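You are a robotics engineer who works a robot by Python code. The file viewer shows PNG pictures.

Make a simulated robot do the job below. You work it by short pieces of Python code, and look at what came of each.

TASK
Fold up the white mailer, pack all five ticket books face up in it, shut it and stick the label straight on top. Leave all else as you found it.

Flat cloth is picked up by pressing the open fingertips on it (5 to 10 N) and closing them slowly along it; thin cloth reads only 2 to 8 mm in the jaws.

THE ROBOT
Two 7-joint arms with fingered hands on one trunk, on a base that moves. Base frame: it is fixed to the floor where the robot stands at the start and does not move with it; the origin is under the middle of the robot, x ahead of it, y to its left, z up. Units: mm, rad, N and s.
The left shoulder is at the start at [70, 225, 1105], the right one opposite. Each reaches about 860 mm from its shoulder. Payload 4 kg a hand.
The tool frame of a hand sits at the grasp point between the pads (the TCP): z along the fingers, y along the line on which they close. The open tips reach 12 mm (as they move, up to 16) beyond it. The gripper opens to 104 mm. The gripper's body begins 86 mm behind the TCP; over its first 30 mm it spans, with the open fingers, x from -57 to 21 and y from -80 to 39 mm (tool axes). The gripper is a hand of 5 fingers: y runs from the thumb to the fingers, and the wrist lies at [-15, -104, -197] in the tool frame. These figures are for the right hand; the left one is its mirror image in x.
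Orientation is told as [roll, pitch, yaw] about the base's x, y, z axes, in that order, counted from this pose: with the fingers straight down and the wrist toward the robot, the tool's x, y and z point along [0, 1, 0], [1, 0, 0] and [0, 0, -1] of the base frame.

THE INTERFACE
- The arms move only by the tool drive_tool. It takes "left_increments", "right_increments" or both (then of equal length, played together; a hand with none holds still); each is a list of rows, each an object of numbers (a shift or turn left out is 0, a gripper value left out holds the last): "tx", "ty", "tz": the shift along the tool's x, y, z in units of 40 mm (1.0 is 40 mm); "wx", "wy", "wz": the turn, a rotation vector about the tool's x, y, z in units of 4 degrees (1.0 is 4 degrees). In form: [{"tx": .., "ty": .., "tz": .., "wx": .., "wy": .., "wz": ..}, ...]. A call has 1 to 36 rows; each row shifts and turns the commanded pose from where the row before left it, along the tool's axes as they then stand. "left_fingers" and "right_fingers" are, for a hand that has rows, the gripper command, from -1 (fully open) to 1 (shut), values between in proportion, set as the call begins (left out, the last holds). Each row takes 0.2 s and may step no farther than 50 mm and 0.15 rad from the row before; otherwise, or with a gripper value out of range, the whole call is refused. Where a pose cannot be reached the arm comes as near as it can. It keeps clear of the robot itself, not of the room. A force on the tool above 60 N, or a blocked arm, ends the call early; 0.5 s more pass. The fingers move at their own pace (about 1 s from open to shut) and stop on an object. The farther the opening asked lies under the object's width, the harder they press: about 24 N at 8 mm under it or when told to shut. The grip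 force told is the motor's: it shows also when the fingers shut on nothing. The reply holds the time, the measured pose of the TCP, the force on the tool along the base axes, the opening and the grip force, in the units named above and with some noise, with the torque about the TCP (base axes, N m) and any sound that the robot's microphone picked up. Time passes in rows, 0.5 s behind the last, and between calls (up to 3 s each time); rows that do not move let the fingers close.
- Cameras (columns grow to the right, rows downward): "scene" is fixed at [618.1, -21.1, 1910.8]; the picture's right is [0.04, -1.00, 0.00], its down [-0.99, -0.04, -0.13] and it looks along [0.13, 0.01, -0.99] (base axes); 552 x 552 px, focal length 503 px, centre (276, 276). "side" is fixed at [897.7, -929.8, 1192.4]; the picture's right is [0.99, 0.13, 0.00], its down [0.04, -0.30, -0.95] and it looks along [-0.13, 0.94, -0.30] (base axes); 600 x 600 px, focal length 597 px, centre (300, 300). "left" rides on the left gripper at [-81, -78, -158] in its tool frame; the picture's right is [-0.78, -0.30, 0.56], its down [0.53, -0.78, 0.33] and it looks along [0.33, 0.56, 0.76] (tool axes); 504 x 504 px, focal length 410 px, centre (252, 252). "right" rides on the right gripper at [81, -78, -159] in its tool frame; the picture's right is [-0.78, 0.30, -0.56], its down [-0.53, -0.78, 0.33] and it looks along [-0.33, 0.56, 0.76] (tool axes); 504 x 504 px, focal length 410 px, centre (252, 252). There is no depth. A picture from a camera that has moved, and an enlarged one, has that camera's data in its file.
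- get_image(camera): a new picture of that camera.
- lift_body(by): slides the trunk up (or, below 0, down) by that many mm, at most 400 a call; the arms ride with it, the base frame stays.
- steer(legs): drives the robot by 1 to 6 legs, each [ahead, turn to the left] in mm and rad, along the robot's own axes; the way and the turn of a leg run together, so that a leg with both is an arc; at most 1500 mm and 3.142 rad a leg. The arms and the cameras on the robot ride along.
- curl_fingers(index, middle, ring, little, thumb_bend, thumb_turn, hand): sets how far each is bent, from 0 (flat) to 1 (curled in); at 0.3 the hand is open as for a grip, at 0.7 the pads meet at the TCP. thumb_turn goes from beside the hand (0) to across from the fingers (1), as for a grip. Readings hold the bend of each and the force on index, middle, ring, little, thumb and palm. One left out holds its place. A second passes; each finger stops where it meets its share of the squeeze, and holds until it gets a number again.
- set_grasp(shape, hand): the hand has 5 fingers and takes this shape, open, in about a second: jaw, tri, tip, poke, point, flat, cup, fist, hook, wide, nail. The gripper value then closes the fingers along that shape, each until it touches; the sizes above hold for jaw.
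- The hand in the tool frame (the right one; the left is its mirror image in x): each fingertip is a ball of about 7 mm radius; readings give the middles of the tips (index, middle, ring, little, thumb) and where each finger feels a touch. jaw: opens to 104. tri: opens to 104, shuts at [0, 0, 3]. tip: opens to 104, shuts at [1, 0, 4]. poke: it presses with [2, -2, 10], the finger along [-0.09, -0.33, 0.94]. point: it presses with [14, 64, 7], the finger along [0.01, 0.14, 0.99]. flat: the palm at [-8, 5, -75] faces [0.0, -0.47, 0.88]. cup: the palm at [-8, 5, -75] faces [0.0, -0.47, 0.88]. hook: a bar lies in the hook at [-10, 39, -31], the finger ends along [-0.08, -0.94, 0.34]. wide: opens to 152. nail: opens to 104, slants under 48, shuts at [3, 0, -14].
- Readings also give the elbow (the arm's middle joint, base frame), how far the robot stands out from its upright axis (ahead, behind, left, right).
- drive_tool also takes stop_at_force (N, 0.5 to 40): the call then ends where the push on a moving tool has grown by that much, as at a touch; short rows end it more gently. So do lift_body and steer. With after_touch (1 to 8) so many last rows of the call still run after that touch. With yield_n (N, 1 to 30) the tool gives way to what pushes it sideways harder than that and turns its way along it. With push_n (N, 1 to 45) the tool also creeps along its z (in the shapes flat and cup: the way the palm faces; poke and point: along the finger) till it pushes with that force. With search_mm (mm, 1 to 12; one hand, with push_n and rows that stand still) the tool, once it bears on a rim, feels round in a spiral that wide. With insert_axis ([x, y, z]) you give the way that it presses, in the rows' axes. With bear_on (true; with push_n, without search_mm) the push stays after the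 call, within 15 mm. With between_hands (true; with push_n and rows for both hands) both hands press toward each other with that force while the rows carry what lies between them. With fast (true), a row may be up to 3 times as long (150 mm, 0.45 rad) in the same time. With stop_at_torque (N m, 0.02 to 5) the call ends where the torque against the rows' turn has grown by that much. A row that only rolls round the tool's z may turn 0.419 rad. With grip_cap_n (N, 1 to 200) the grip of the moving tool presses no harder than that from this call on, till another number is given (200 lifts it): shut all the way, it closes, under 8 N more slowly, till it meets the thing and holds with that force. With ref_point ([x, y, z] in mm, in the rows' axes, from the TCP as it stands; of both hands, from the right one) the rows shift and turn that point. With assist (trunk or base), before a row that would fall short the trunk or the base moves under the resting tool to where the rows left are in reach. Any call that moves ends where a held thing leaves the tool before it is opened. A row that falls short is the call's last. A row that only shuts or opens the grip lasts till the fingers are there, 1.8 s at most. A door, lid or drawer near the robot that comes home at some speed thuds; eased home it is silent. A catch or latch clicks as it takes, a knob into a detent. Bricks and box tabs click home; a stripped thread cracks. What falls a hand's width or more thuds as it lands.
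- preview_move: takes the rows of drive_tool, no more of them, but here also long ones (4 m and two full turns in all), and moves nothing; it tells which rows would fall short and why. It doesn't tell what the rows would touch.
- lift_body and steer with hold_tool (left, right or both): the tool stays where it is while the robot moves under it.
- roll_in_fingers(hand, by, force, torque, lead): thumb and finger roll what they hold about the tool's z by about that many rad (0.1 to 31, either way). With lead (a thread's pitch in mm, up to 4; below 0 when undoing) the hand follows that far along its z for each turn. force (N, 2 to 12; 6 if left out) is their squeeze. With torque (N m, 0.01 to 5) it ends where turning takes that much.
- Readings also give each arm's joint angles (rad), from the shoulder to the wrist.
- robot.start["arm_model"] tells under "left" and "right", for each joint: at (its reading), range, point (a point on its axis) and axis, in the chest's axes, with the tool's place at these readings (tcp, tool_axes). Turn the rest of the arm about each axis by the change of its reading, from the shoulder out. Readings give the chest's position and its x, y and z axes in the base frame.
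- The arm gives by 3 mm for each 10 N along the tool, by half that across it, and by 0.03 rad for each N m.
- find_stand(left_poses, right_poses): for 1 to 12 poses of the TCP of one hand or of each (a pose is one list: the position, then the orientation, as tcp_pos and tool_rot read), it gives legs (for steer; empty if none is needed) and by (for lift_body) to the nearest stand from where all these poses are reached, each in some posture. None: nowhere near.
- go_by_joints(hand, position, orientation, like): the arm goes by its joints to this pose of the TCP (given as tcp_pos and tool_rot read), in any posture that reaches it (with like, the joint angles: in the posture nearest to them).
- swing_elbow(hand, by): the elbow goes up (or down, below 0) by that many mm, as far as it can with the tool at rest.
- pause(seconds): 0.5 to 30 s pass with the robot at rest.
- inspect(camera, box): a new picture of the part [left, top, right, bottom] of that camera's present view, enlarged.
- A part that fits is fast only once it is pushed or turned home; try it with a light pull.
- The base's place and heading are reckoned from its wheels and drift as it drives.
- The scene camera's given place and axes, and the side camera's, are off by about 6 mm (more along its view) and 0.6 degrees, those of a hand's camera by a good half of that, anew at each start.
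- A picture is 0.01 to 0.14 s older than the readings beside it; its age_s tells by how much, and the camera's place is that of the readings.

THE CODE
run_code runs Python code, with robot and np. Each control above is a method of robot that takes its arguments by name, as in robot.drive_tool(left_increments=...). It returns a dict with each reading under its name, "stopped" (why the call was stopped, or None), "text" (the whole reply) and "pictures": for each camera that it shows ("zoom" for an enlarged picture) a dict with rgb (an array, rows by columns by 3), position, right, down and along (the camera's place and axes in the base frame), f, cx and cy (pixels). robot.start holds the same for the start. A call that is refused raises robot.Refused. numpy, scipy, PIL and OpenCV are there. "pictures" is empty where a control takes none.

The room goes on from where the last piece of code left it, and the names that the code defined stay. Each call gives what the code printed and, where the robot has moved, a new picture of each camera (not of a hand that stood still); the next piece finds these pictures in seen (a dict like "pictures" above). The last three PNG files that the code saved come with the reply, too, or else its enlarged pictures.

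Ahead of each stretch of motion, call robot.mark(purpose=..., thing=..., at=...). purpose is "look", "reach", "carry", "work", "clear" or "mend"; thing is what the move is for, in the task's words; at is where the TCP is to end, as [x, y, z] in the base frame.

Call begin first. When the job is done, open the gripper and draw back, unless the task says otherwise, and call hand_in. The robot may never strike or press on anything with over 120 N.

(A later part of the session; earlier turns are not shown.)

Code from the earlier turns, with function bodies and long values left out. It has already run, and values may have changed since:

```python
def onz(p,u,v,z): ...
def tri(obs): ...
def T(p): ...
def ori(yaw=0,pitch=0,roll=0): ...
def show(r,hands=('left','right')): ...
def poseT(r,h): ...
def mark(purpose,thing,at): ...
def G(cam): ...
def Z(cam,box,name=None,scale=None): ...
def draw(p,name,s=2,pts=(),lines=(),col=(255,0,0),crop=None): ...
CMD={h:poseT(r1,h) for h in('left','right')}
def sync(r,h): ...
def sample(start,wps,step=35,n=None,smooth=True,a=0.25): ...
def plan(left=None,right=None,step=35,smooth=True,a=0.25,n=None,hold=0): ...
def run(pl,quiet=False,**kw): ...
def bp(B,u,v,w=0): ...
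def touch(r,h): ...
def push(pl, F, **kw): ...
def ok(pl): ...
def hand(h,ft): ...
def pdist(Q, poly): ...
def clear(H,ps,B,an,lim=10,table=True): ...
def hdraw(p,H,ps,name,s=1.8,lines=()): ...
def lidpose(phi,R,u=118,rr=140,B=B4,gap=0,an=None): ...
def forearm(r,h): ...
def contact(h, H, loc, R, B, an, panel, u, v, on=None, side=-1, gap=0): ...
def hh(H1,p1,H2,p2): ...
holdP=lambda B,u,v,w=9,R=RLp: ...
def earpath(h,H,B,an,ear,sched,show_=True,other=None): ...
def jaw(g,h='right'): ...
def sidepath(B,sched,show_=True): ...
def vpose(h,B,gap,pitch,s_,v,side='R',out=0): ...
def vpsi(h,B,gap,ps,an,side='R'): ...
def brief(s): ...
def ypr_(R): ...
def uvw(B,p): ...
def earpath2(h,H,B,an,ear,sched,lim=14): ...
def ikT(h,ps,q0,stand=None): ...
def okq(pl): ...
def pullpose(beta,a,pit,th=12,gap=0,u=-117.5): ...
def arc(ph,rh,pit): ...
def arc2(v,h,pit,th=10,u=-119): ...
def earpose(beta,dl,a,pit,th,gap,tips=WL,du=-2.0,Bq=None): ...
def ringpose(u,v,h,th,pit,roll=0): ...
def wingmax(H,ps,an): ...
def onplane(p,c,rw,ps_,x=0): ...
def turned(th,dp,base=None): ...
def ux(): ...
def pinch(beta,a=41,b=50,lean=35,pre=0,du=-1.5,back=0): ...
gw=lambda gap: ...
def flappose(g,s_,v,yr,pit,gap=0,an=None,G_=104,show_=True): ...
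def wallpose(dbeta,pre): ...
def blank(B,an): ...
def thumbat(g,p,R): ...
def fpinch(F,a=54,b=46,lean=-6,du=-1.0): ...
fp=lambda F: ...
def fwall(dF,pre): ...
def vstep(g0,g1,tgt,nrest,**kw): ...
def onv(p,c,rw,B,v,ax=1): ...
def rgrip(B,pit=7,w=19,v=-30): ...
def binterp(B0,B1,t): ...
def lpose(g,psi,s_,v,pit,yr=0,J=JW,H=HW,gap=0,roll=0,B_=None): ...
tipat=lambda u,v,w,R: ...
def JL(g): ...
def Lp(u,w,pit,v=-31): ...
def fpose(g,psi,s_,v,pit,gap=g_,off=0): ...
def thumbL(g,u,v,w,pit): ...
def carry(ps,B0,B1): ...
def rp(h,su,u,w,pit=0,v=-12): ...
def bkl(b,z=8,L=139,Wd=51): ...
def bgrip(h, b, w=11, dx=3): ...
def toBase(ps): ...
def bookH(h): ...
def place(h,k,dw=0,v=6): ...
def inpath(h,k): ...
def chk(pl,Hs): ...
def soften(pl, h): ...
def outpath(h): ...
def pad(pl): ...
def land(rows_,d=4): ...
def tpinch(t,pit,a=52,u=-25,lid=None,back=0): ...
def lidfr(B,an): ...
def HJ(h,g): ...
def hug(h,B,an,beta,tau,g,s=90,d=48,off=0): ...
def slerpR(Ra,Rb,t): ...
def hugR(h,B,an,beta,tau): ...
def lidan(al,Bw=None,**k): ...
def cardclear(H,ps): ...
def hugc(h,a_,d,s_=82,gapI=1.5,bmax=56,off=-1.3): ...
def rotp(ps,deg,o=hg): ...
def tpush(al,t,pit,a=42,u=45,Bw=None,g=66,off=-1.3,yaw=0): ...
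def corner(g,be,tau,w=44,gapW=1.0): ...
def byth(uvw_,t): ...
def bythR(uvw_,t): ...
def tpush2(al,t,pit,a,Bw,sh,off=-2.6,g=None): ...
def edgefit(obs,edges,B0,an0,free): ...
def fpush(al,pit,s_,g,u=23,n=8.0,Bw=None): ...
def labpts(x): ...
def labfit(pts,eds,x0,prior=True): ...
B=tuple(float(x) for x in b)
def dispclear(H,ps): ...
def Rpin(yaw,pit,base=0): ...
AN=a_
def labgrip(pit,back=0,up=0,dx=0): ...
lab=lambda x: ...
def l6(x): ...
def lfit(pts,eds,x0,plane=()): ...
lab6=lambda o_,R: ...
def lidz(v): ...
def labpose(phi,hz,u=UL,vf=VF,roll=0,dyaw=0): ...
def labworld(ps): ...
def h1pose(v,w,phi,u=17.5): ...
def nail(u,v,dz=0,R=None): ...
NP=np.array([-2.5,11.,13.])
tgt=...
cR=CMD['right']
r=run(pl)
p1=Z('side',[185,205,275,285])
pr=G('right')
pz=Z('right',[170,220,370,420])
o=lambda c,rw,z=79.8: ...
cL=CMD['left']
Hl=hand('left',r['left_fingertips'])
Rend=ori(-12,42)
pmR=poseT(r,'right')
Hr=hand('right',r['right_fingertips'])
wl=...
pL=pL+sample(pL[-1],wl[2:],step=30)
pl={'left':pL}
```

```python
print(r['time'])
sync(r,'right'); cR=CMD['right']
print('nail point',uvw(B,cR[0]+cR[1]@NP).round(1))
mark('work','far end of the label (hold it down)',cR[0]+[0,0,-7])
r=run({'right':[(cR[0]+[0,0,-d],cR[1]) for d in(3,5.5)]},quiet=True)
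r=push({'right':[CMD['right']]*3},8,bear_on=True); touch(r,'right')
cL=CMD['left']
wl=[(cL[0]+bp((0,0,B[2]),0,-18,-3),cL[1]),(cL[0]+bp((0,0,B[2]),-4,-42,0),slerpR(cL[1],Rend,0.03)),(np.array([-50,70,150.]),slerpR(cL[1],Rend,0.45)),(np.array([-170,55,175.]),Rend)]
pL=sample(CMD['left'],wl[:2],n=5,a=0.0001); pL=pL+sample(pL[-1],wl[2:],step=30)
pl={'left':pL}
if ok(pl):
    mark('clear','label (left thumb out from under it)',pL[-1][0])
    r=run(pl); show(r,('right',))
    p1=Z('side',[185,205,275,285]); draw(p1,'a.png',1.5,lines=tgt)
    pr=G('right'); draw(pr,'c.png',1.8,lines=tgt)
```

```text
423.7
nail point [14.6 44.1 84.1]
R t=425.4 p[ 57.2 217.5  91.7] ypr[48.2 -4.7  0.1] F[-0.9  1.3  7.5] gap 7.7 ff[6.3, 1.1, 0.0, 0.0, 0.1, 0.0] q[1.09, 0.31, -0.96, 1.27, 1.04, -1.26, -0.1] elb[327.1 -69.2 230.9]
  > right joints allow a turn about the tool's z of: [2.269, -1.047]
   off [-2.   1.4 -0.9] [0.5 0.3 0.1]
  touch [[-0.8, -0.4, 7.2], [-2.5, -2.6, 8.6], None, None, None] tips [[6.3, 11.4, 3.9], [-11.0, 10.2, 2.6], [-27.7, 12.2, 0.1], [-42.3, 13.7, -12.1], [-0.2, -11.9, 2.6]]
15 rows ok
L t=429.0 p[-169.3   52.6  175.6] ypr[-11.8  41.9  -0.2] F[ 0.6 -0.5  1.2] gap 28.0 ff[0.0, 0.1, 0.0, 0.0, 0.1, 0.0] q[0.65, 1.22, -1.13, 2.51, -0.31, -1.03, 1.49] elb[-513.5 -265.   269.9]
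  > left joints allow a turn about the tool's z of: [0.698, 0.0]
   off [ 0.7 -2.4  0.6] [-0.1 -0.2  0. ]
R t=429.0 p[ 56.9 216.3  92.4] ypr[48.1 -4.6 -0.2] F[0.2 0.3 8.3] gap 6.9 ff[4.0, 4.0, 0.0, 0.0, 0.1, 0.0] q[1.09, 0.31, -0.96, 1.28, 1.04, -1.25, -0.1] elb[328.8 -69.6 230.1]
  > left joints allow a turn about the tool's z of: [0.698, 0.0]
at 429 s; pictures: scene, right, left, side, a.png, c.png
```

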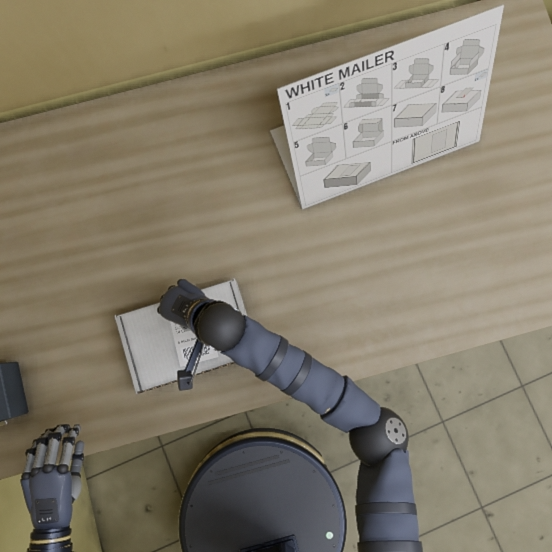

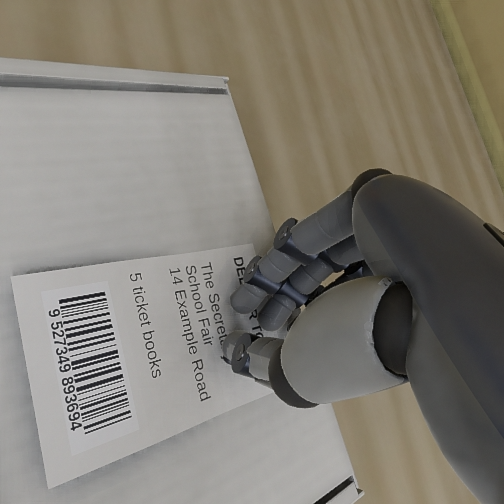

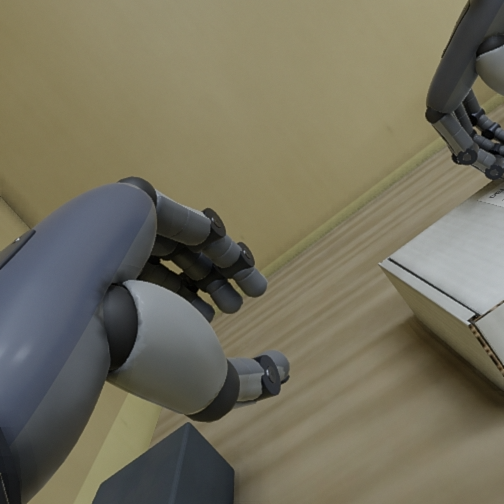

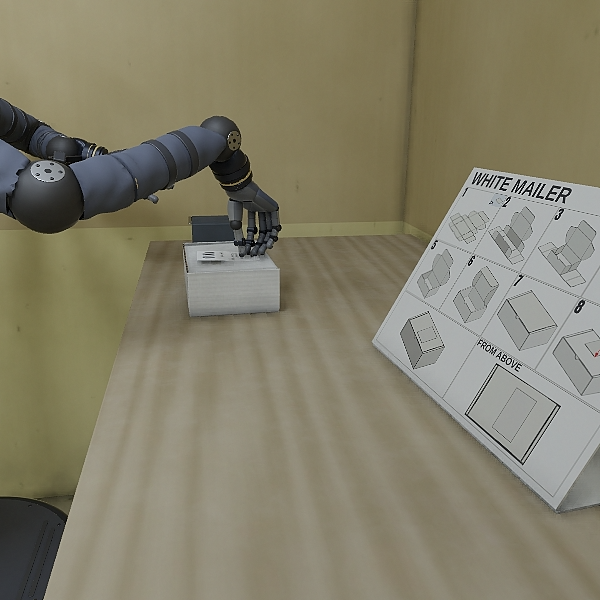

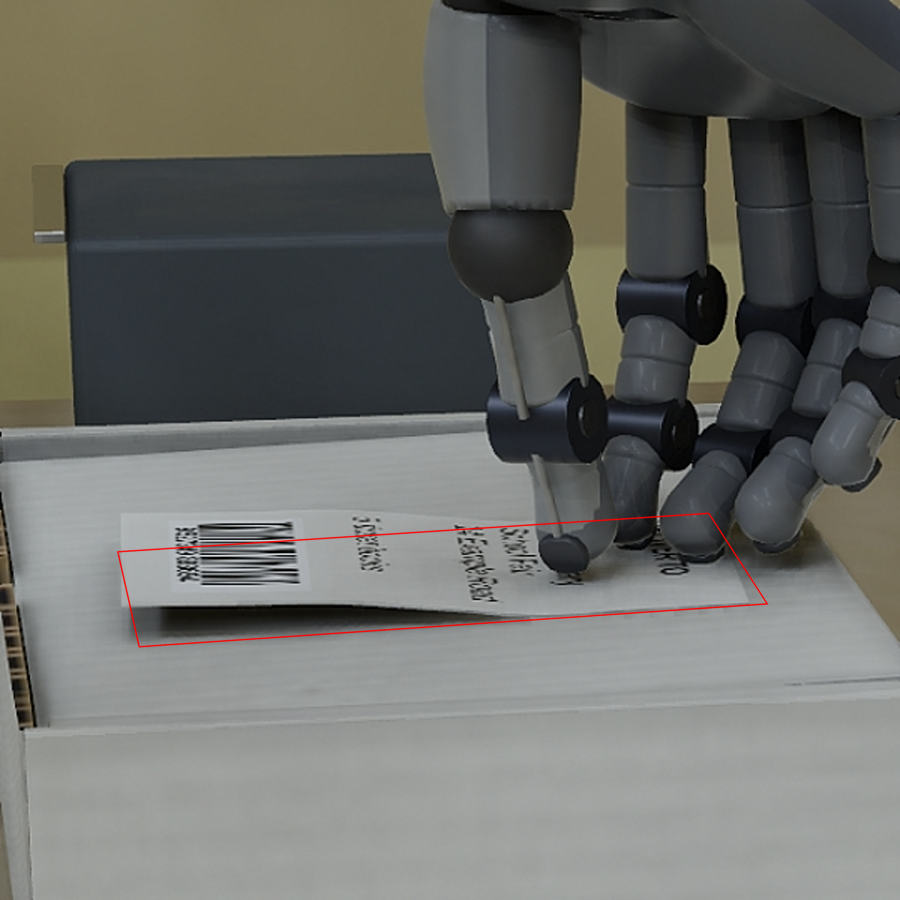

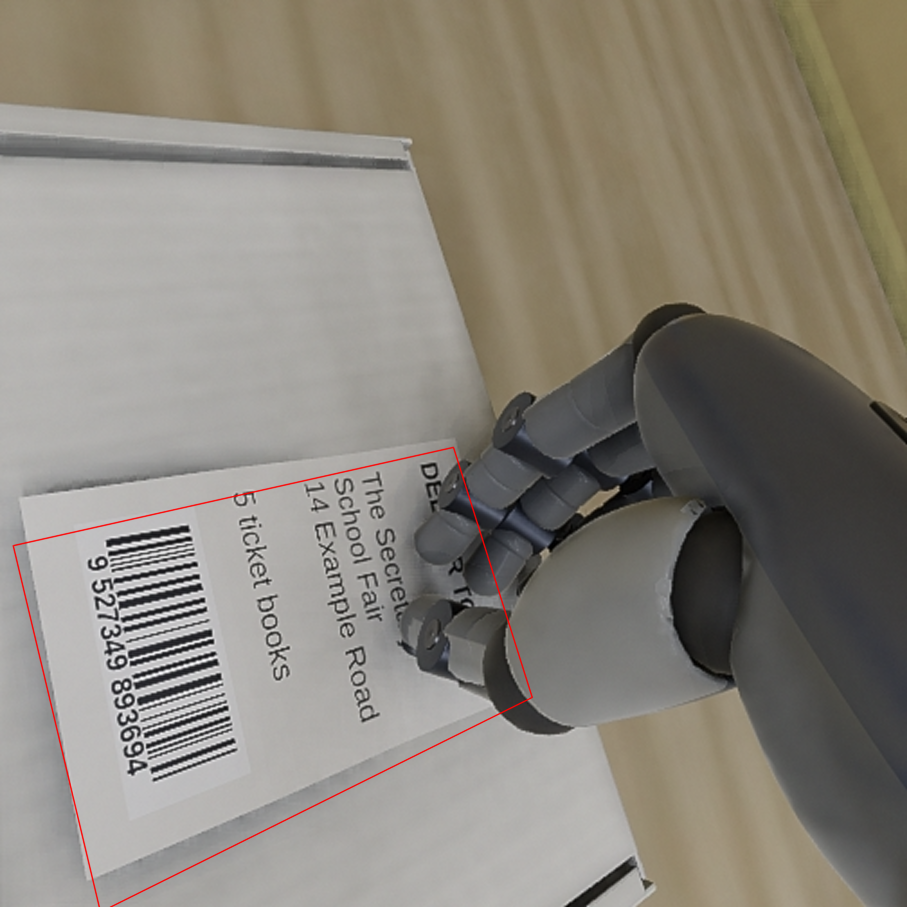

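```python
p2=Z('scene',[155,300,235,380]); draw(p2,'b.png',1.6)
NL,e=tri([(p1,121/1.5,513/1.5),(pr,20/1.8,496/1.8)]); NR,e2=tri([(p1,121/1.5,606/1.5),(pr,88/1.8,880/1.8)])
print('NL',uvw(B,NL).round(1),e.round(1),'NR',uvw(B,NR).round(1),e2.round(1),'FL',uvw(B,onz(pr,454/1.8,438/1.8,79.8)).round(1))
print('lid',uvw(B,onz(pr,408/1.8,169/1.8,80)).round(1),uvw(B,onz(pr,0,156/1.8,77)).round(1),uvw(B,onz(pr,634/1.8,858/1.8,80)).round(1))
```

```text
NL [-29.  -54.   82.1] [0.7 0.7] NR [ 47.  -57.9  82.3] [0.7 0.7] FL [-22.7  59.   79.8]
lid [-111.7   73.6   80. ] [-111.   -40.5   77. ] [108.4  75.1  80. ]
at 429 s; pictures: b.png
```

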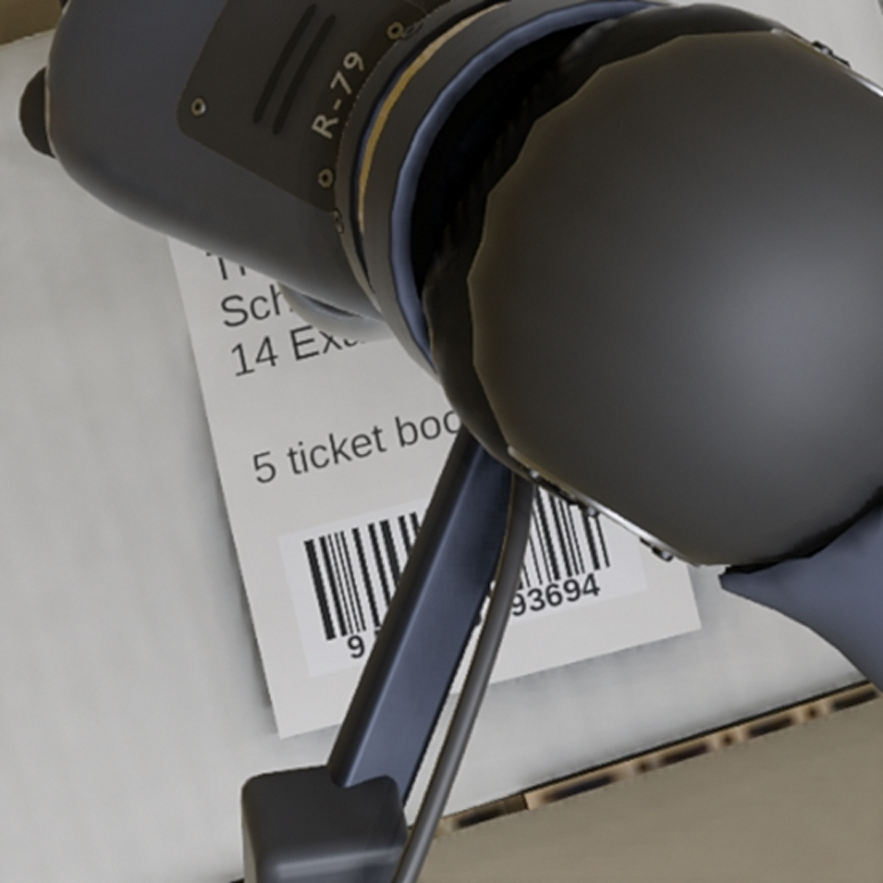

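```python
def stroke(path,step=9,a=0.15):
    # path: list of (du,dv) from the present commanded pose, along the lid
    c,R=CMD['right']; wps=[(c+bp((0,0,B[2]),du,dv,dv*np.tan(np.radians(1.5))),R) for du,dv in path]
    return {'right':sample(CMD['right'],wps,step=step,a=a)}
pl=stroke([(-0.3,-20)],step=7)
mark('work','label (smooth it down)',pl['right'][-1][0])
r=push(pl,7,bear_on=True); touch(r,'right')
p1=Z('side',[185,205,275,285]); draw(p1,'a.png',1.5,lines=tgt)
pm=poseT(r,'right'); print('nail point',uvw(B,pm[0]+pm[1]@NP).round(1))
```

```text
R t=429.9 p[ 59.  197.3  92.8] ypr[48.  -4.5 -0.3] F[-0.5  2.   6.2] gap 7.6 ff[6.2, 0.0, 0.1, 0.1, 0.0, 0.1] q[1.06, 0.35, -0.96, 1.38, 1.02, -1.27, -0.04] elb[341.2 -75.4 223.1]
  > right joints allow a turn about the tool's z of: [1.745, -1.222]
   off [-0.9  1.3  3.7] [ 0.9  0.2 -0.1]
  touch [[2.4, 0.2, 7.1], None, None, None, None] tips [[5.5, 13.4, 4.5], [-11.0, 11.1, 4.2], [-27.7, 12.2, 0.1], [-42.3, 13.7, -12.1], [-0.2, -11.9, 2.6]]
nail point [13.6 25.5 79. ]
at 430 s; pictures: scene, right, side, a.png
```

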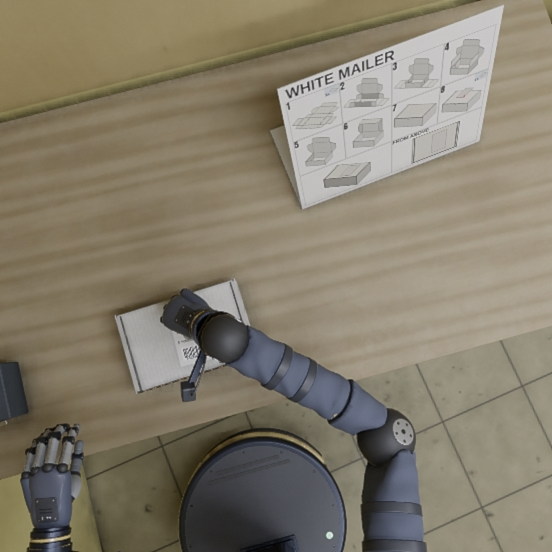

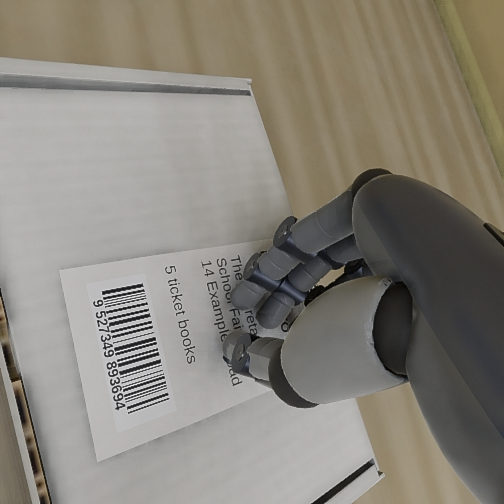

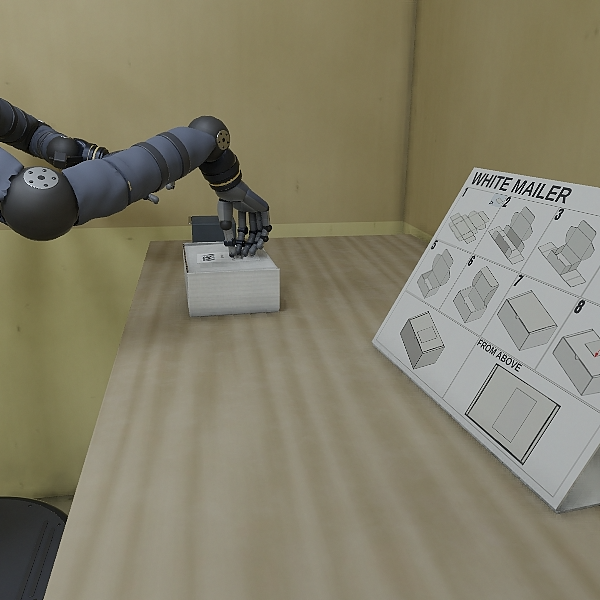

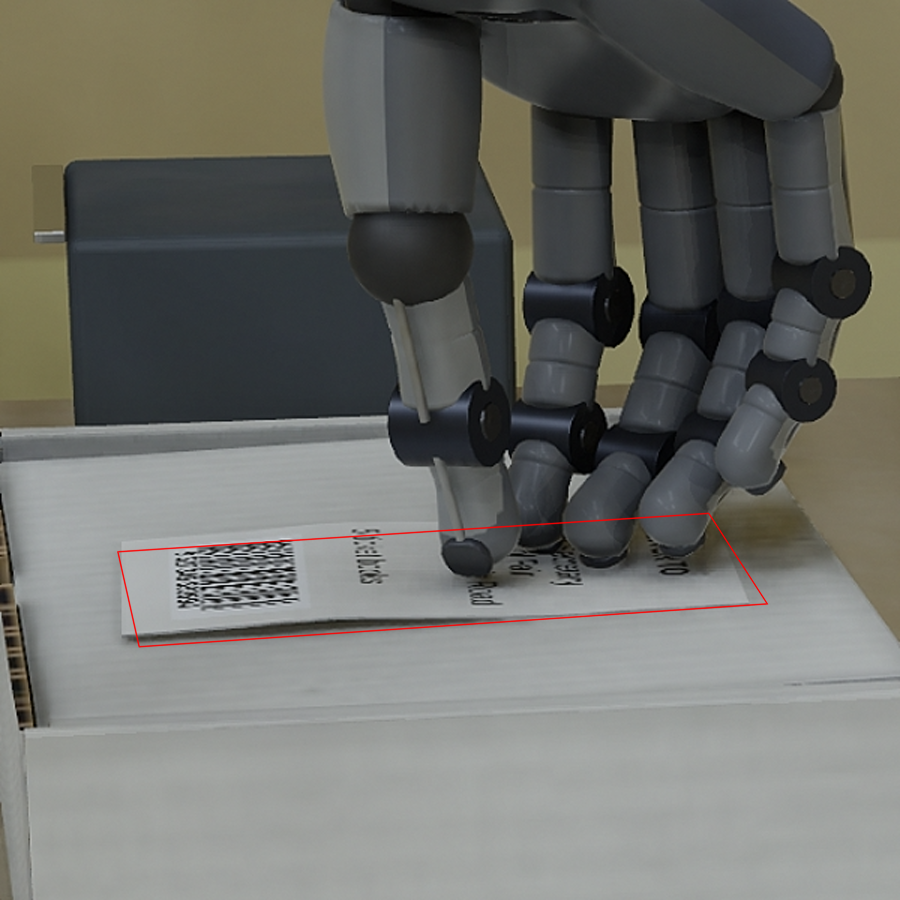

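```python
IX=np.array([7.,12.5,11.8])
def ix(r): pm=poseT(r,'right'); return uvw(B,pm[0]+pm[1]@IX)
ax=lambda v:12.2+0.053*v
i0=ix(r); print('index',i0.round(1))
pl=stroke([(ax(-47)-2-i0[0],-47-i0[1])],step=10)
mark('work','label (smooth it down)',pl['right'][-1][0])
r=push(pl,6.5); i1=ix(r); print('index',i1.round(1))
def relane(du,v0=44):
    i1=ix(r); c,R=CMD['right']; d=np.array([ax(v0)+du-i1[0],v0-i1[1]]); e=c+bp((0,0,B[2]),d[0],d[1],d[1]*np.tan(np.radians(1.5))+3.0)
    wps=[(c+(e-c)*0.08+[0,0,11],R),(c+(e-c)*0.5+[0,0,16],R),(c+(e-c)*0.95+[0,0,8],R),(e,R)]
    return {'right':sample(CMD['right'],wps,step=22)}
pl=relane(22); mark('work','label (smooth it down)',pl['right'][-1][0])
r=run(pl); print('index',ix(r).round(1))
p1=Z('side',[185,205,275,285]); draw(p1,'a.png',1.5,lines=tgt); pr=G('right'); draw(pr,'c.png',1.8,lines=tgt)
```

```text
index [ 5.9 19.8 80. ]
R t=431.9 p[ 63.2 129.7  89.1] ypr[47.9 -4.6 -0.3] F[0.2 0.5 5. ] gap 7.5 ff[5.1, 0.2, 0.1, 0.0, 0.0, 0.0] q[0.96, 0.46, -0.97, 1.7, 0.97, -1.34, 0.13] elb[376.4 -99.4 202.7]
  > right joints allow a turn about the tool's z of: [3.142, -2.094]
   off [-1.   0.2 -0.2] [ 0.8  0.1 -0.1]
index [  7.4 -48.   76.3]
R t=433.6 p[ 87.6 222.3  92.7] ypr[48.2 -5.  -0.1] F[-0.9  0.4  1.5] gap 7.8 ff[0.3, 0.7, 0.1, 0.1, 0.0, 0.0] q[1.08, 0.36, -0.93, 1.27, 1.07, -1.27, -0.16] elb[344.9 -69.8 230. ]
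  > right joints allow a turn about the tool's z of: [2.269, -0.873]
   off [-2.2 -0.1 -0.4] [ 0.3 -0.1  0.1]
index [35.5 43.5 79.8]
at 434 s; pictures: scene, right, side, a.png, c.png
```

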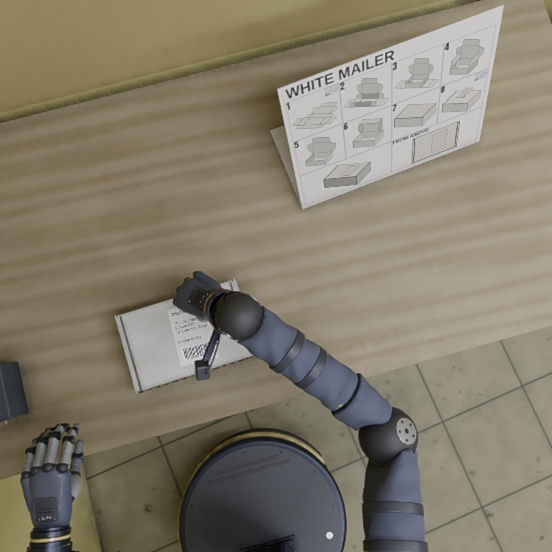

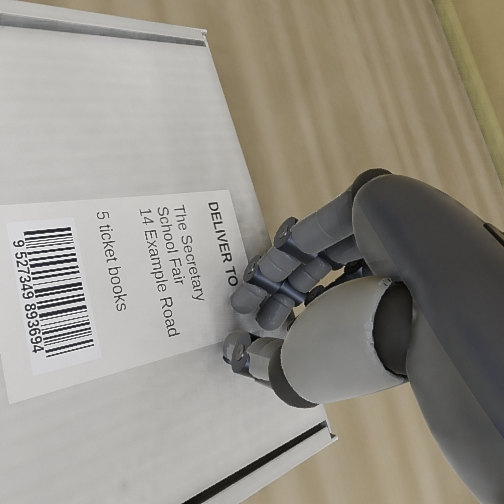

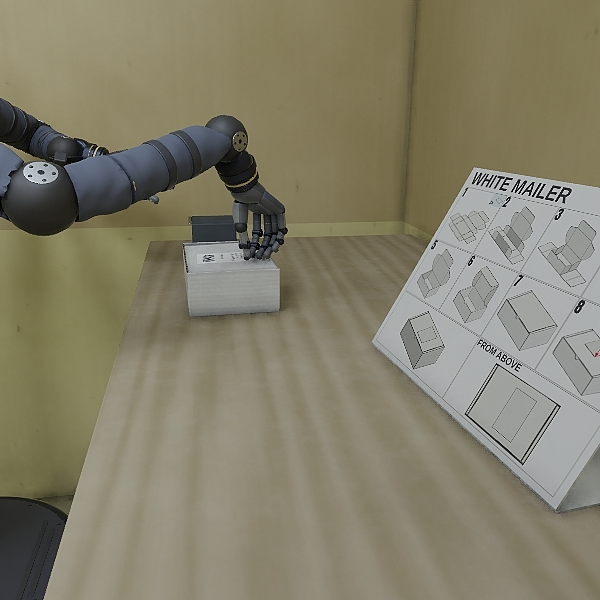

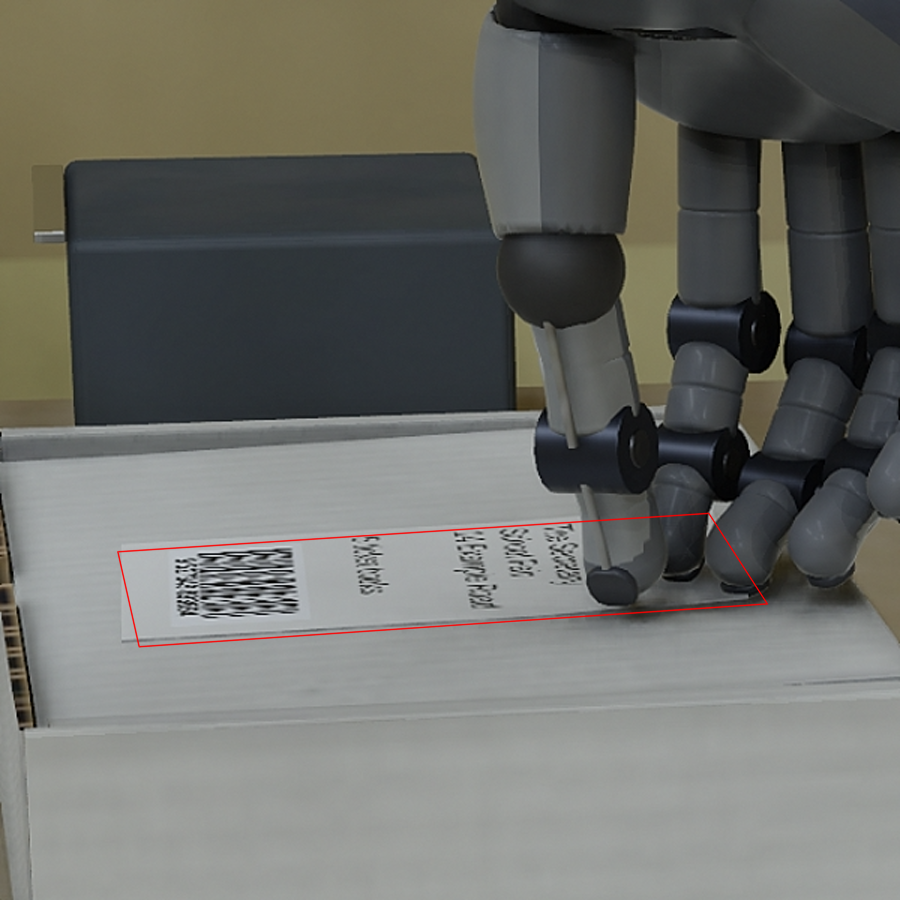

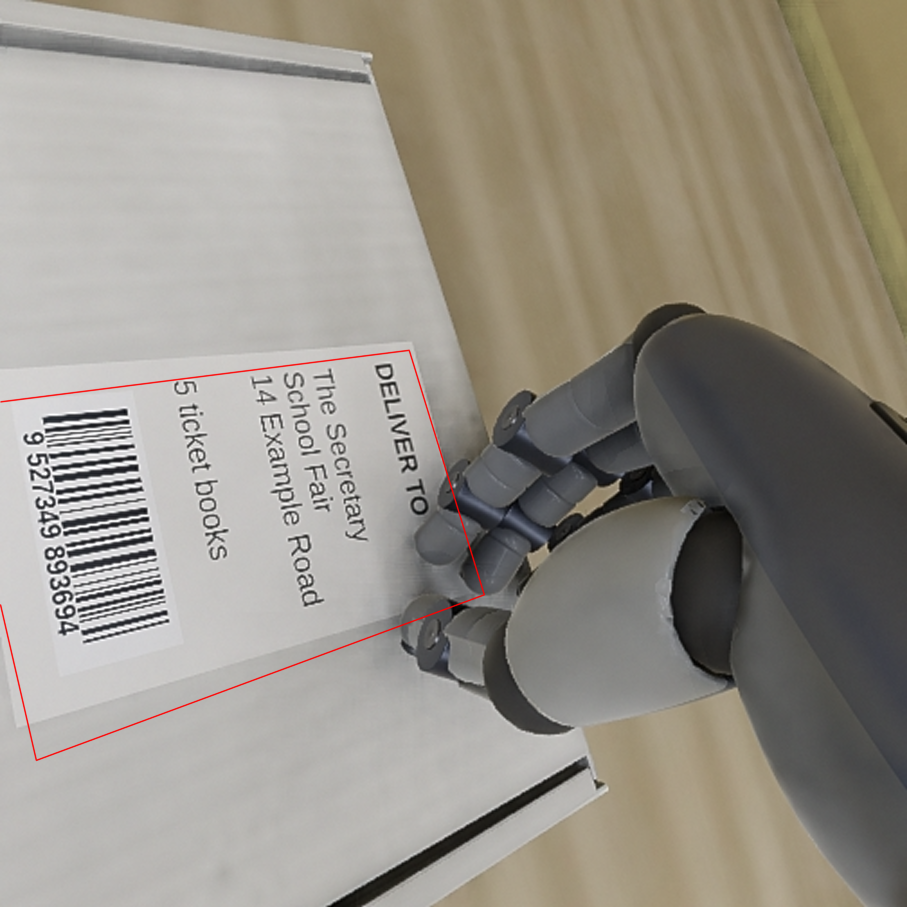

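```python
print(CMD)
print(ix(r))
print(r['text'][:1500])
```

```text
{'left': (array([-170.,   55.,  175.]), array([[-1. ,  0.2,  0.1],
       [ 0.2,  0.7,  0.7],
       [ 0. ,  0.7, -0.7]])), 'right': (array([ 89.7, 222.4,  93.1]), array([[-0.7, -0.7,  0.1],
       [-0.7,  0.7, -0.1],
       [ 0. , -0.1, -1. ]]))}
[35.5 43.5 79.8]
time: 433.6
left_tcp_pos: [435.8, 314.8, 1023.9]
left_tool_rot: [-0.004, -0.732, 0.097]
left_ft_force: [-0.3, -0.5, -0.4]
left_moment: [0.0, 0.03, 0.02]
left_finger_gap: 28.0
left_gripper_force: 0.1
left_shape: jaw
left_bend: [0.6, 0.59, 0.6, 0.59, 0.59, 1.0]
left_finger forces: [0.1, 0.0, 0.1, 0.1, 0.0, 0.0]
left_fingertips: [[-6.6, 21.4, 3.7], [11.4, 21.2, 4.4], [26.4, 20.9, 0.8], [43.0, 22.3, -12.0], [-0.3, -22.1, 3.5]]
left_joint angles: [0.648, 1.223, -1.127, 2.51, -0.314, -1.025, 1.489]
left_elbow: [24.0, 546.6, 1119.9]
right_tcp_pos: [671.5, 117.0, 942.7]
right_tool_rot: [-0.001, 0.088, 1.142]
right_ft_force: [0.1, 1.0, 1.5]
right_moment: [0.03, -0.01, -0.01]
right_finger_gap: 7.8
right_gripper_force: 0.0
right_shape: jaw
right_bend: [0.68, 0.68, 0.67, 0.67, 0.68, 1.0]
right_finger forces: [0.3, 0.7, 0.1, 0.1, 0.0, 0.0]
right_fingertips: [[6.1, 10.7, 4.2], [-11.0, 11.1, 4.2], [-27.7, 12.2, 0.1], [-42.3, 13.7, -12.1], [-0.2, -11.9, 2.6]]
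right_touch: [[1.3, 12.5, 9.9], [-14.2, 8.6, 11.4], -, -, -]
right_joint angles: [1.084, 0.358, -0.929, 1.271, 1.07, -1.272, -0.161]
right_elbow: [470.8, -211.9, 1080.0]
right joints allow a turn about the tool's z of: [2.269, -0.873]
trunk travel left (down, up): [-713.0, 227.0]
robot x, y, heading: [32.0, -3.0, 0.294]
stands out: [713.0, 270.0, 596.0, 407.0]
chest position: [32.7, -4.5, 1219.2]
chest axes: [[0.9559, 0.2936, 0.0002], [-0.2936, 0.9559, -0.0002], [-0.0003, 0.0002, 1.0]]
at 434 s; pictures: none, as the robot has not moved
```

```python
i0=ix(r); pl=stroke([(ax(-47)+23-i0[0],-47-i0[1])],step=10)
pl['right']=[CMD['right']]*2+pl['right']
mark('work','label',pl['right'][-1][0])
r=push(pl,6.5)
print(ix(r), r['right_finger forces'] if 'right_finger forces' in r else '')
```

```text
R t=436.5 p[ 89.7 133.7  89.1] ypr[47.9 -4.6 -0.2] F[-1.   2.3  6.1] gap 6.4 ff[5.7, 0.0, 0.0, 0.0, 0.0, 0.0] q[0.94, 0.52, -0.92, 1.71, 1.0, -1.34, 0.08] elb[ 394.7 -111.4  205.3]
  > right joints allow a turn about the tool's z of: [2.967, -2.793]
   off [-0.8  1.8 -1.6] [ 0.8  0.2 -0.2]
[ 34.1 -45.   76.3] [5.7, 0.0, 0.0, 0.0, 0.0, 0.0]
at 436 s; pictures: scene, right, side
```

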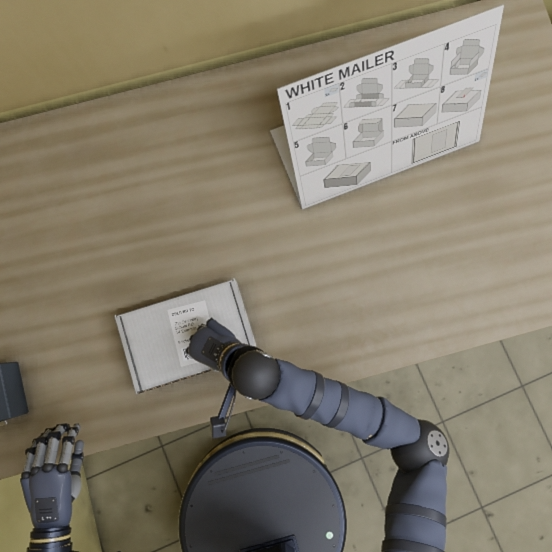

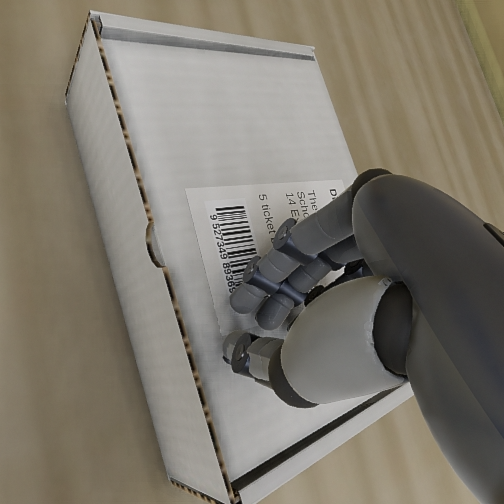

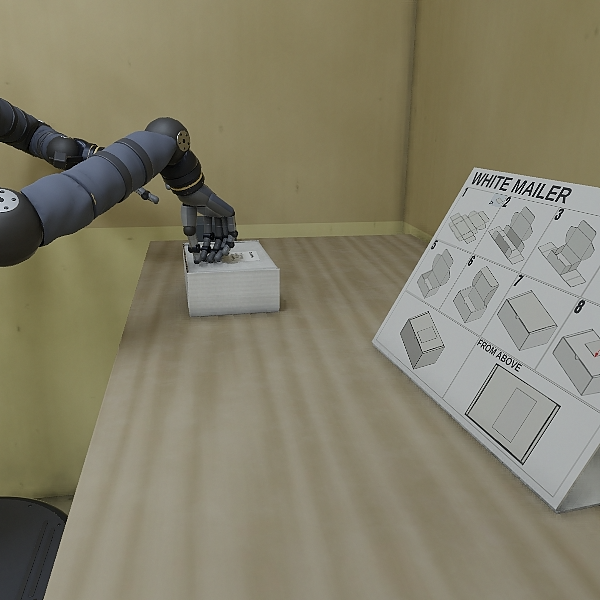

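```python
pl=relane(-27); mark('reach','label',pl['right'][-1][0]); r=run(pl); print(ix(r))
F=np.array(r['right_ft_force']); print(F)
if not r.get('stopped') and F[2]<8:
    i0=ix(r); pl=stroke([(ax(-47)-27-i0[0],-47-i0[1])],step=10)
    pl['right']=[CMD['right']]*2+pl['right']
    mark('work','label',pl['right'][-1][0])
    r=push(pl,6.5); print(ix(r))
```

```text
R t=438.3 p[ 40.2 218.6  92.6] ypr[48.2 -5.1 -0.1] F[ 0.3  0.7 -0.8] gap 7.7 ff[0.0, 0.0, 0.0, 0.0, 0.0, 0.1] q[1.1, 0.26, -0.95, 1.24, 1.0, -1.27, -0.09] elb[310.5 -65.  229.1]
  > right joints allow a turn about the tool's z of: [2.094, -0.873]
   off [-0.5 -0.1 -0.1] [ 0.3 -0.1  0.1]
[-11.9  41.6  79.7]
[ 0.8 -0.1 -0.8]
R t=441.2 p[ 38.3 129.7  89.5] ypr[48.1 -4.6 -0.2] F[0.7 2.1 5.3] gap 7.6 ff[3.8, 1.3, 0.1, 0.0, 0.0, 0.0] q[0.96, 0.39, -0.96, 1.67, 0.92, -1.36, 0.15] elb[354.4 -95.4 201.3]
  > right joints allow a turn about the tool's z of: [3.142, -1.92]
   off [-0.6 -0.3 -0.9] [ 0.7  0.2 -0. ]
[-17.5 -47.   76.7]
at 441 s; pictures: scene, right, side
```

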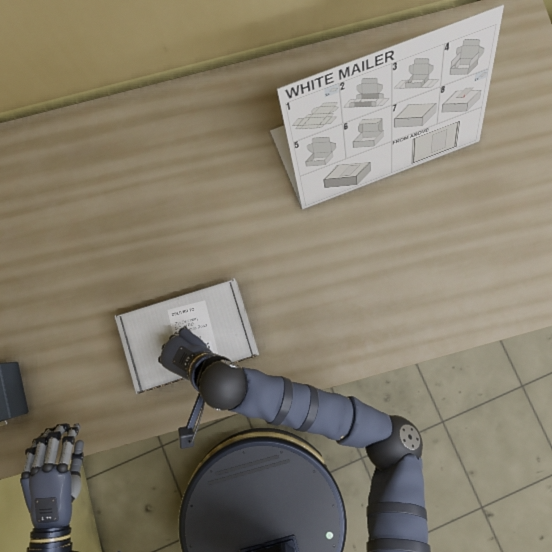

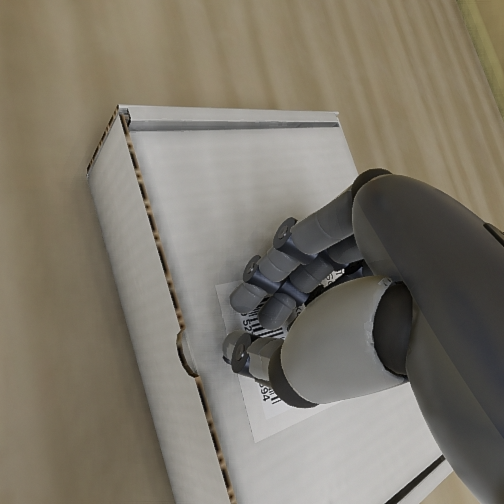

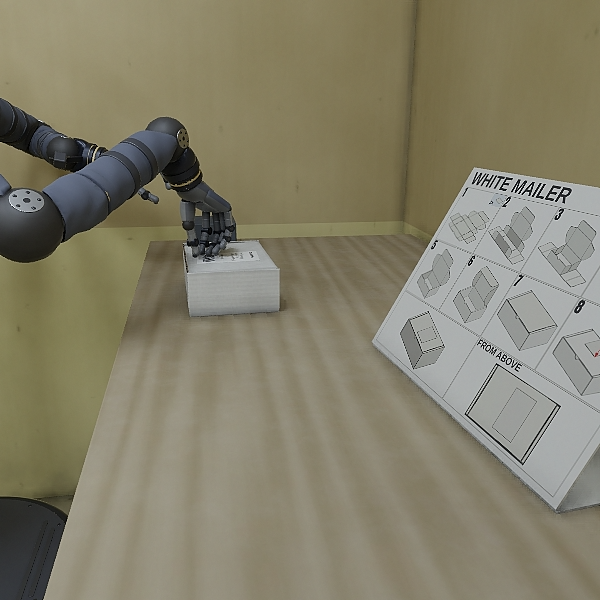

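```python
c,R=CMD['right']
end=np.array([235.,95.,225.])
mark('clear','label',end)
pl1={'right':sample(CMD['right'],[(c+[2,-1,28],R)],step=15)}
r=run(pl1,quiet=True)
c,R=CMD['right']
pl=plan(right=[(c+[30,-6,45],R),(end,ori(40,0))],step=32)
pl['left']=[CMD['left']]*len(pl['right'])
print(len(pl['right']))
print(ok({'right':pl['right']}))
r=run(pl,right_fingers=-1,left_fingers=-1)
```

```text
9
9 rows ok
True
R t=444.2 p[235.7  94.  222.4] ypr[39.9  0.5 -0.1] F[0.8 1.  0.2] gap 102.3 ff[0.0, 0.0, 0.0, 0.1, 0.0, 0.0] q[0.93, 0.9, -0.56, 1.98, 1.29, -1.49, 0.1] elb[ 495.6 -177.1  255.6]
L t=444.2 p[-170.5   55.9  173.9] ypr[-11.7  41.9  -0.2] F[-0.9 -0.5  0.3] gap 101.2 ff[0.0, 0.1, 0.0, 0.0, 0.0, 0.1] q[0.65, 1.22, -1.13, 2.51, -0.31, -1.03, 1.49] elb[-513.5 -265.   269.9]
  > left joints allow a turn about the tool's z of: [0.698, 0.0]
  > right joints allow a turn about the tool's z of: [2.793, -2.967]
   off [ 0.7 -1.  -2.6] [ 0.4  0.3 -0.1]
   off [-0.5  0.9 -1.1] [-0.1 -0.2  0.1]
at 444 s; pictures: scene, right, left, side
```

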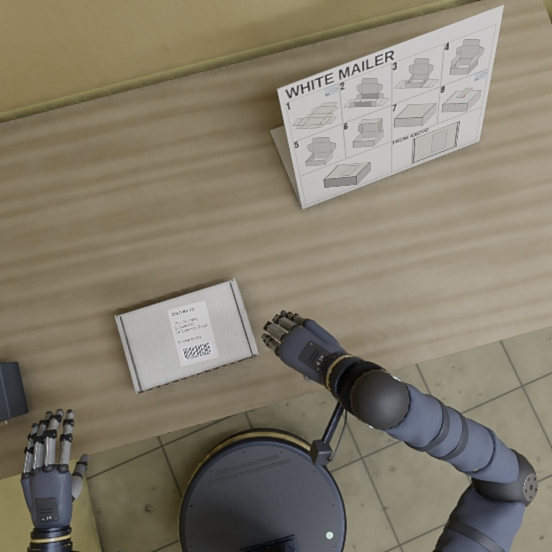

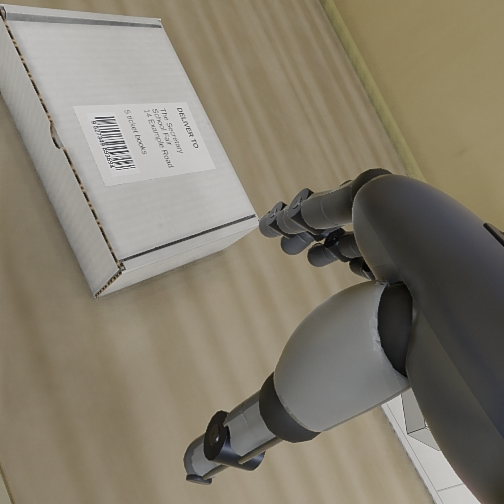

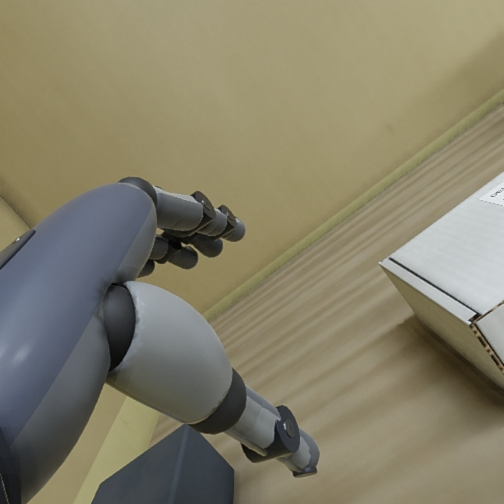

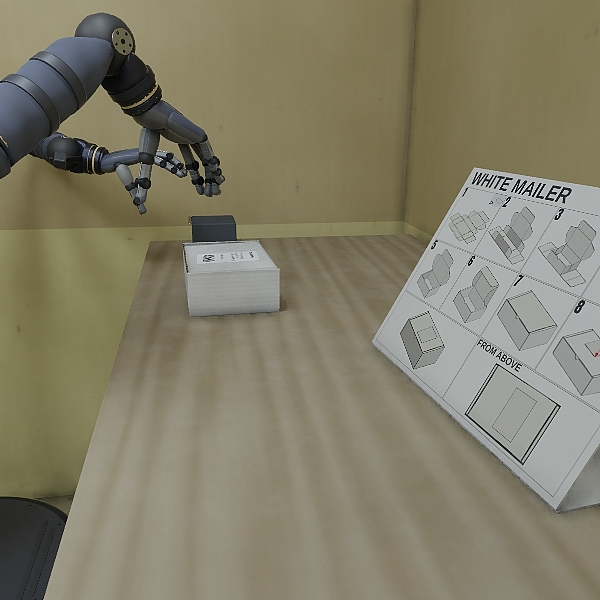

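```python
a=robot.inspect(camera='scene',box=[100,250,280,430])
b=robot.inspect(camera='right',box=[0,0,300,300])
c_=robot.inspect(camera='side',box=[165,205,305,345])
```

```text
at 444 s; pictures: 897_zoom.png, 898_zoom.png, 899_zoom.png
```

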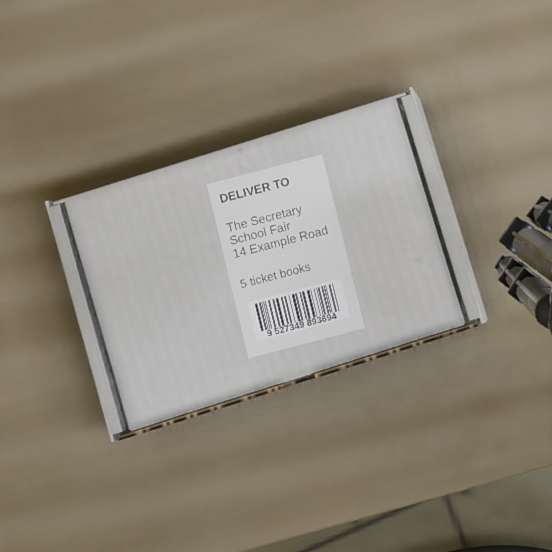

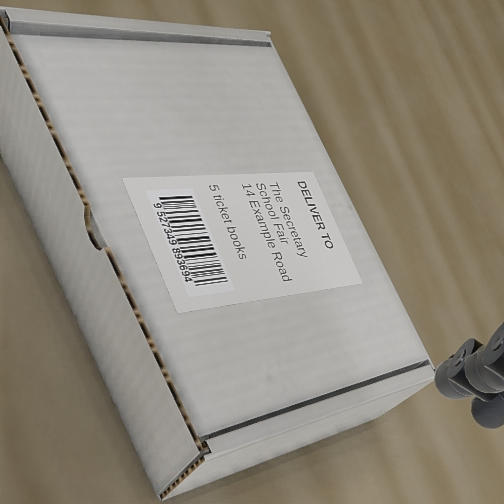

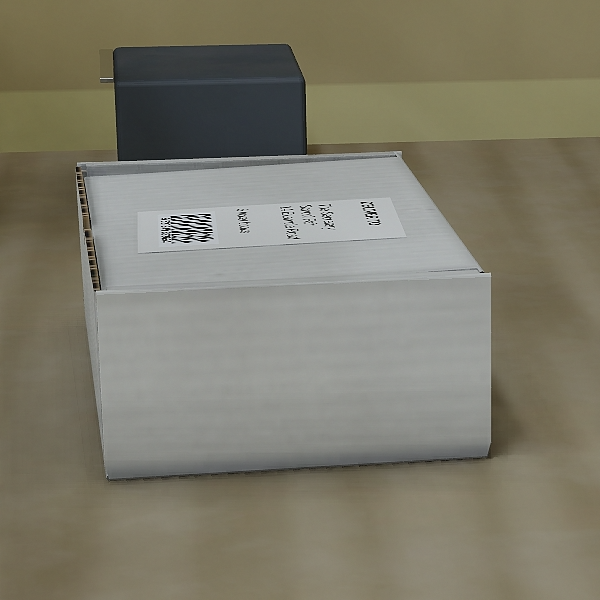

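Request:
hand_in()

```text
Handed in.
```

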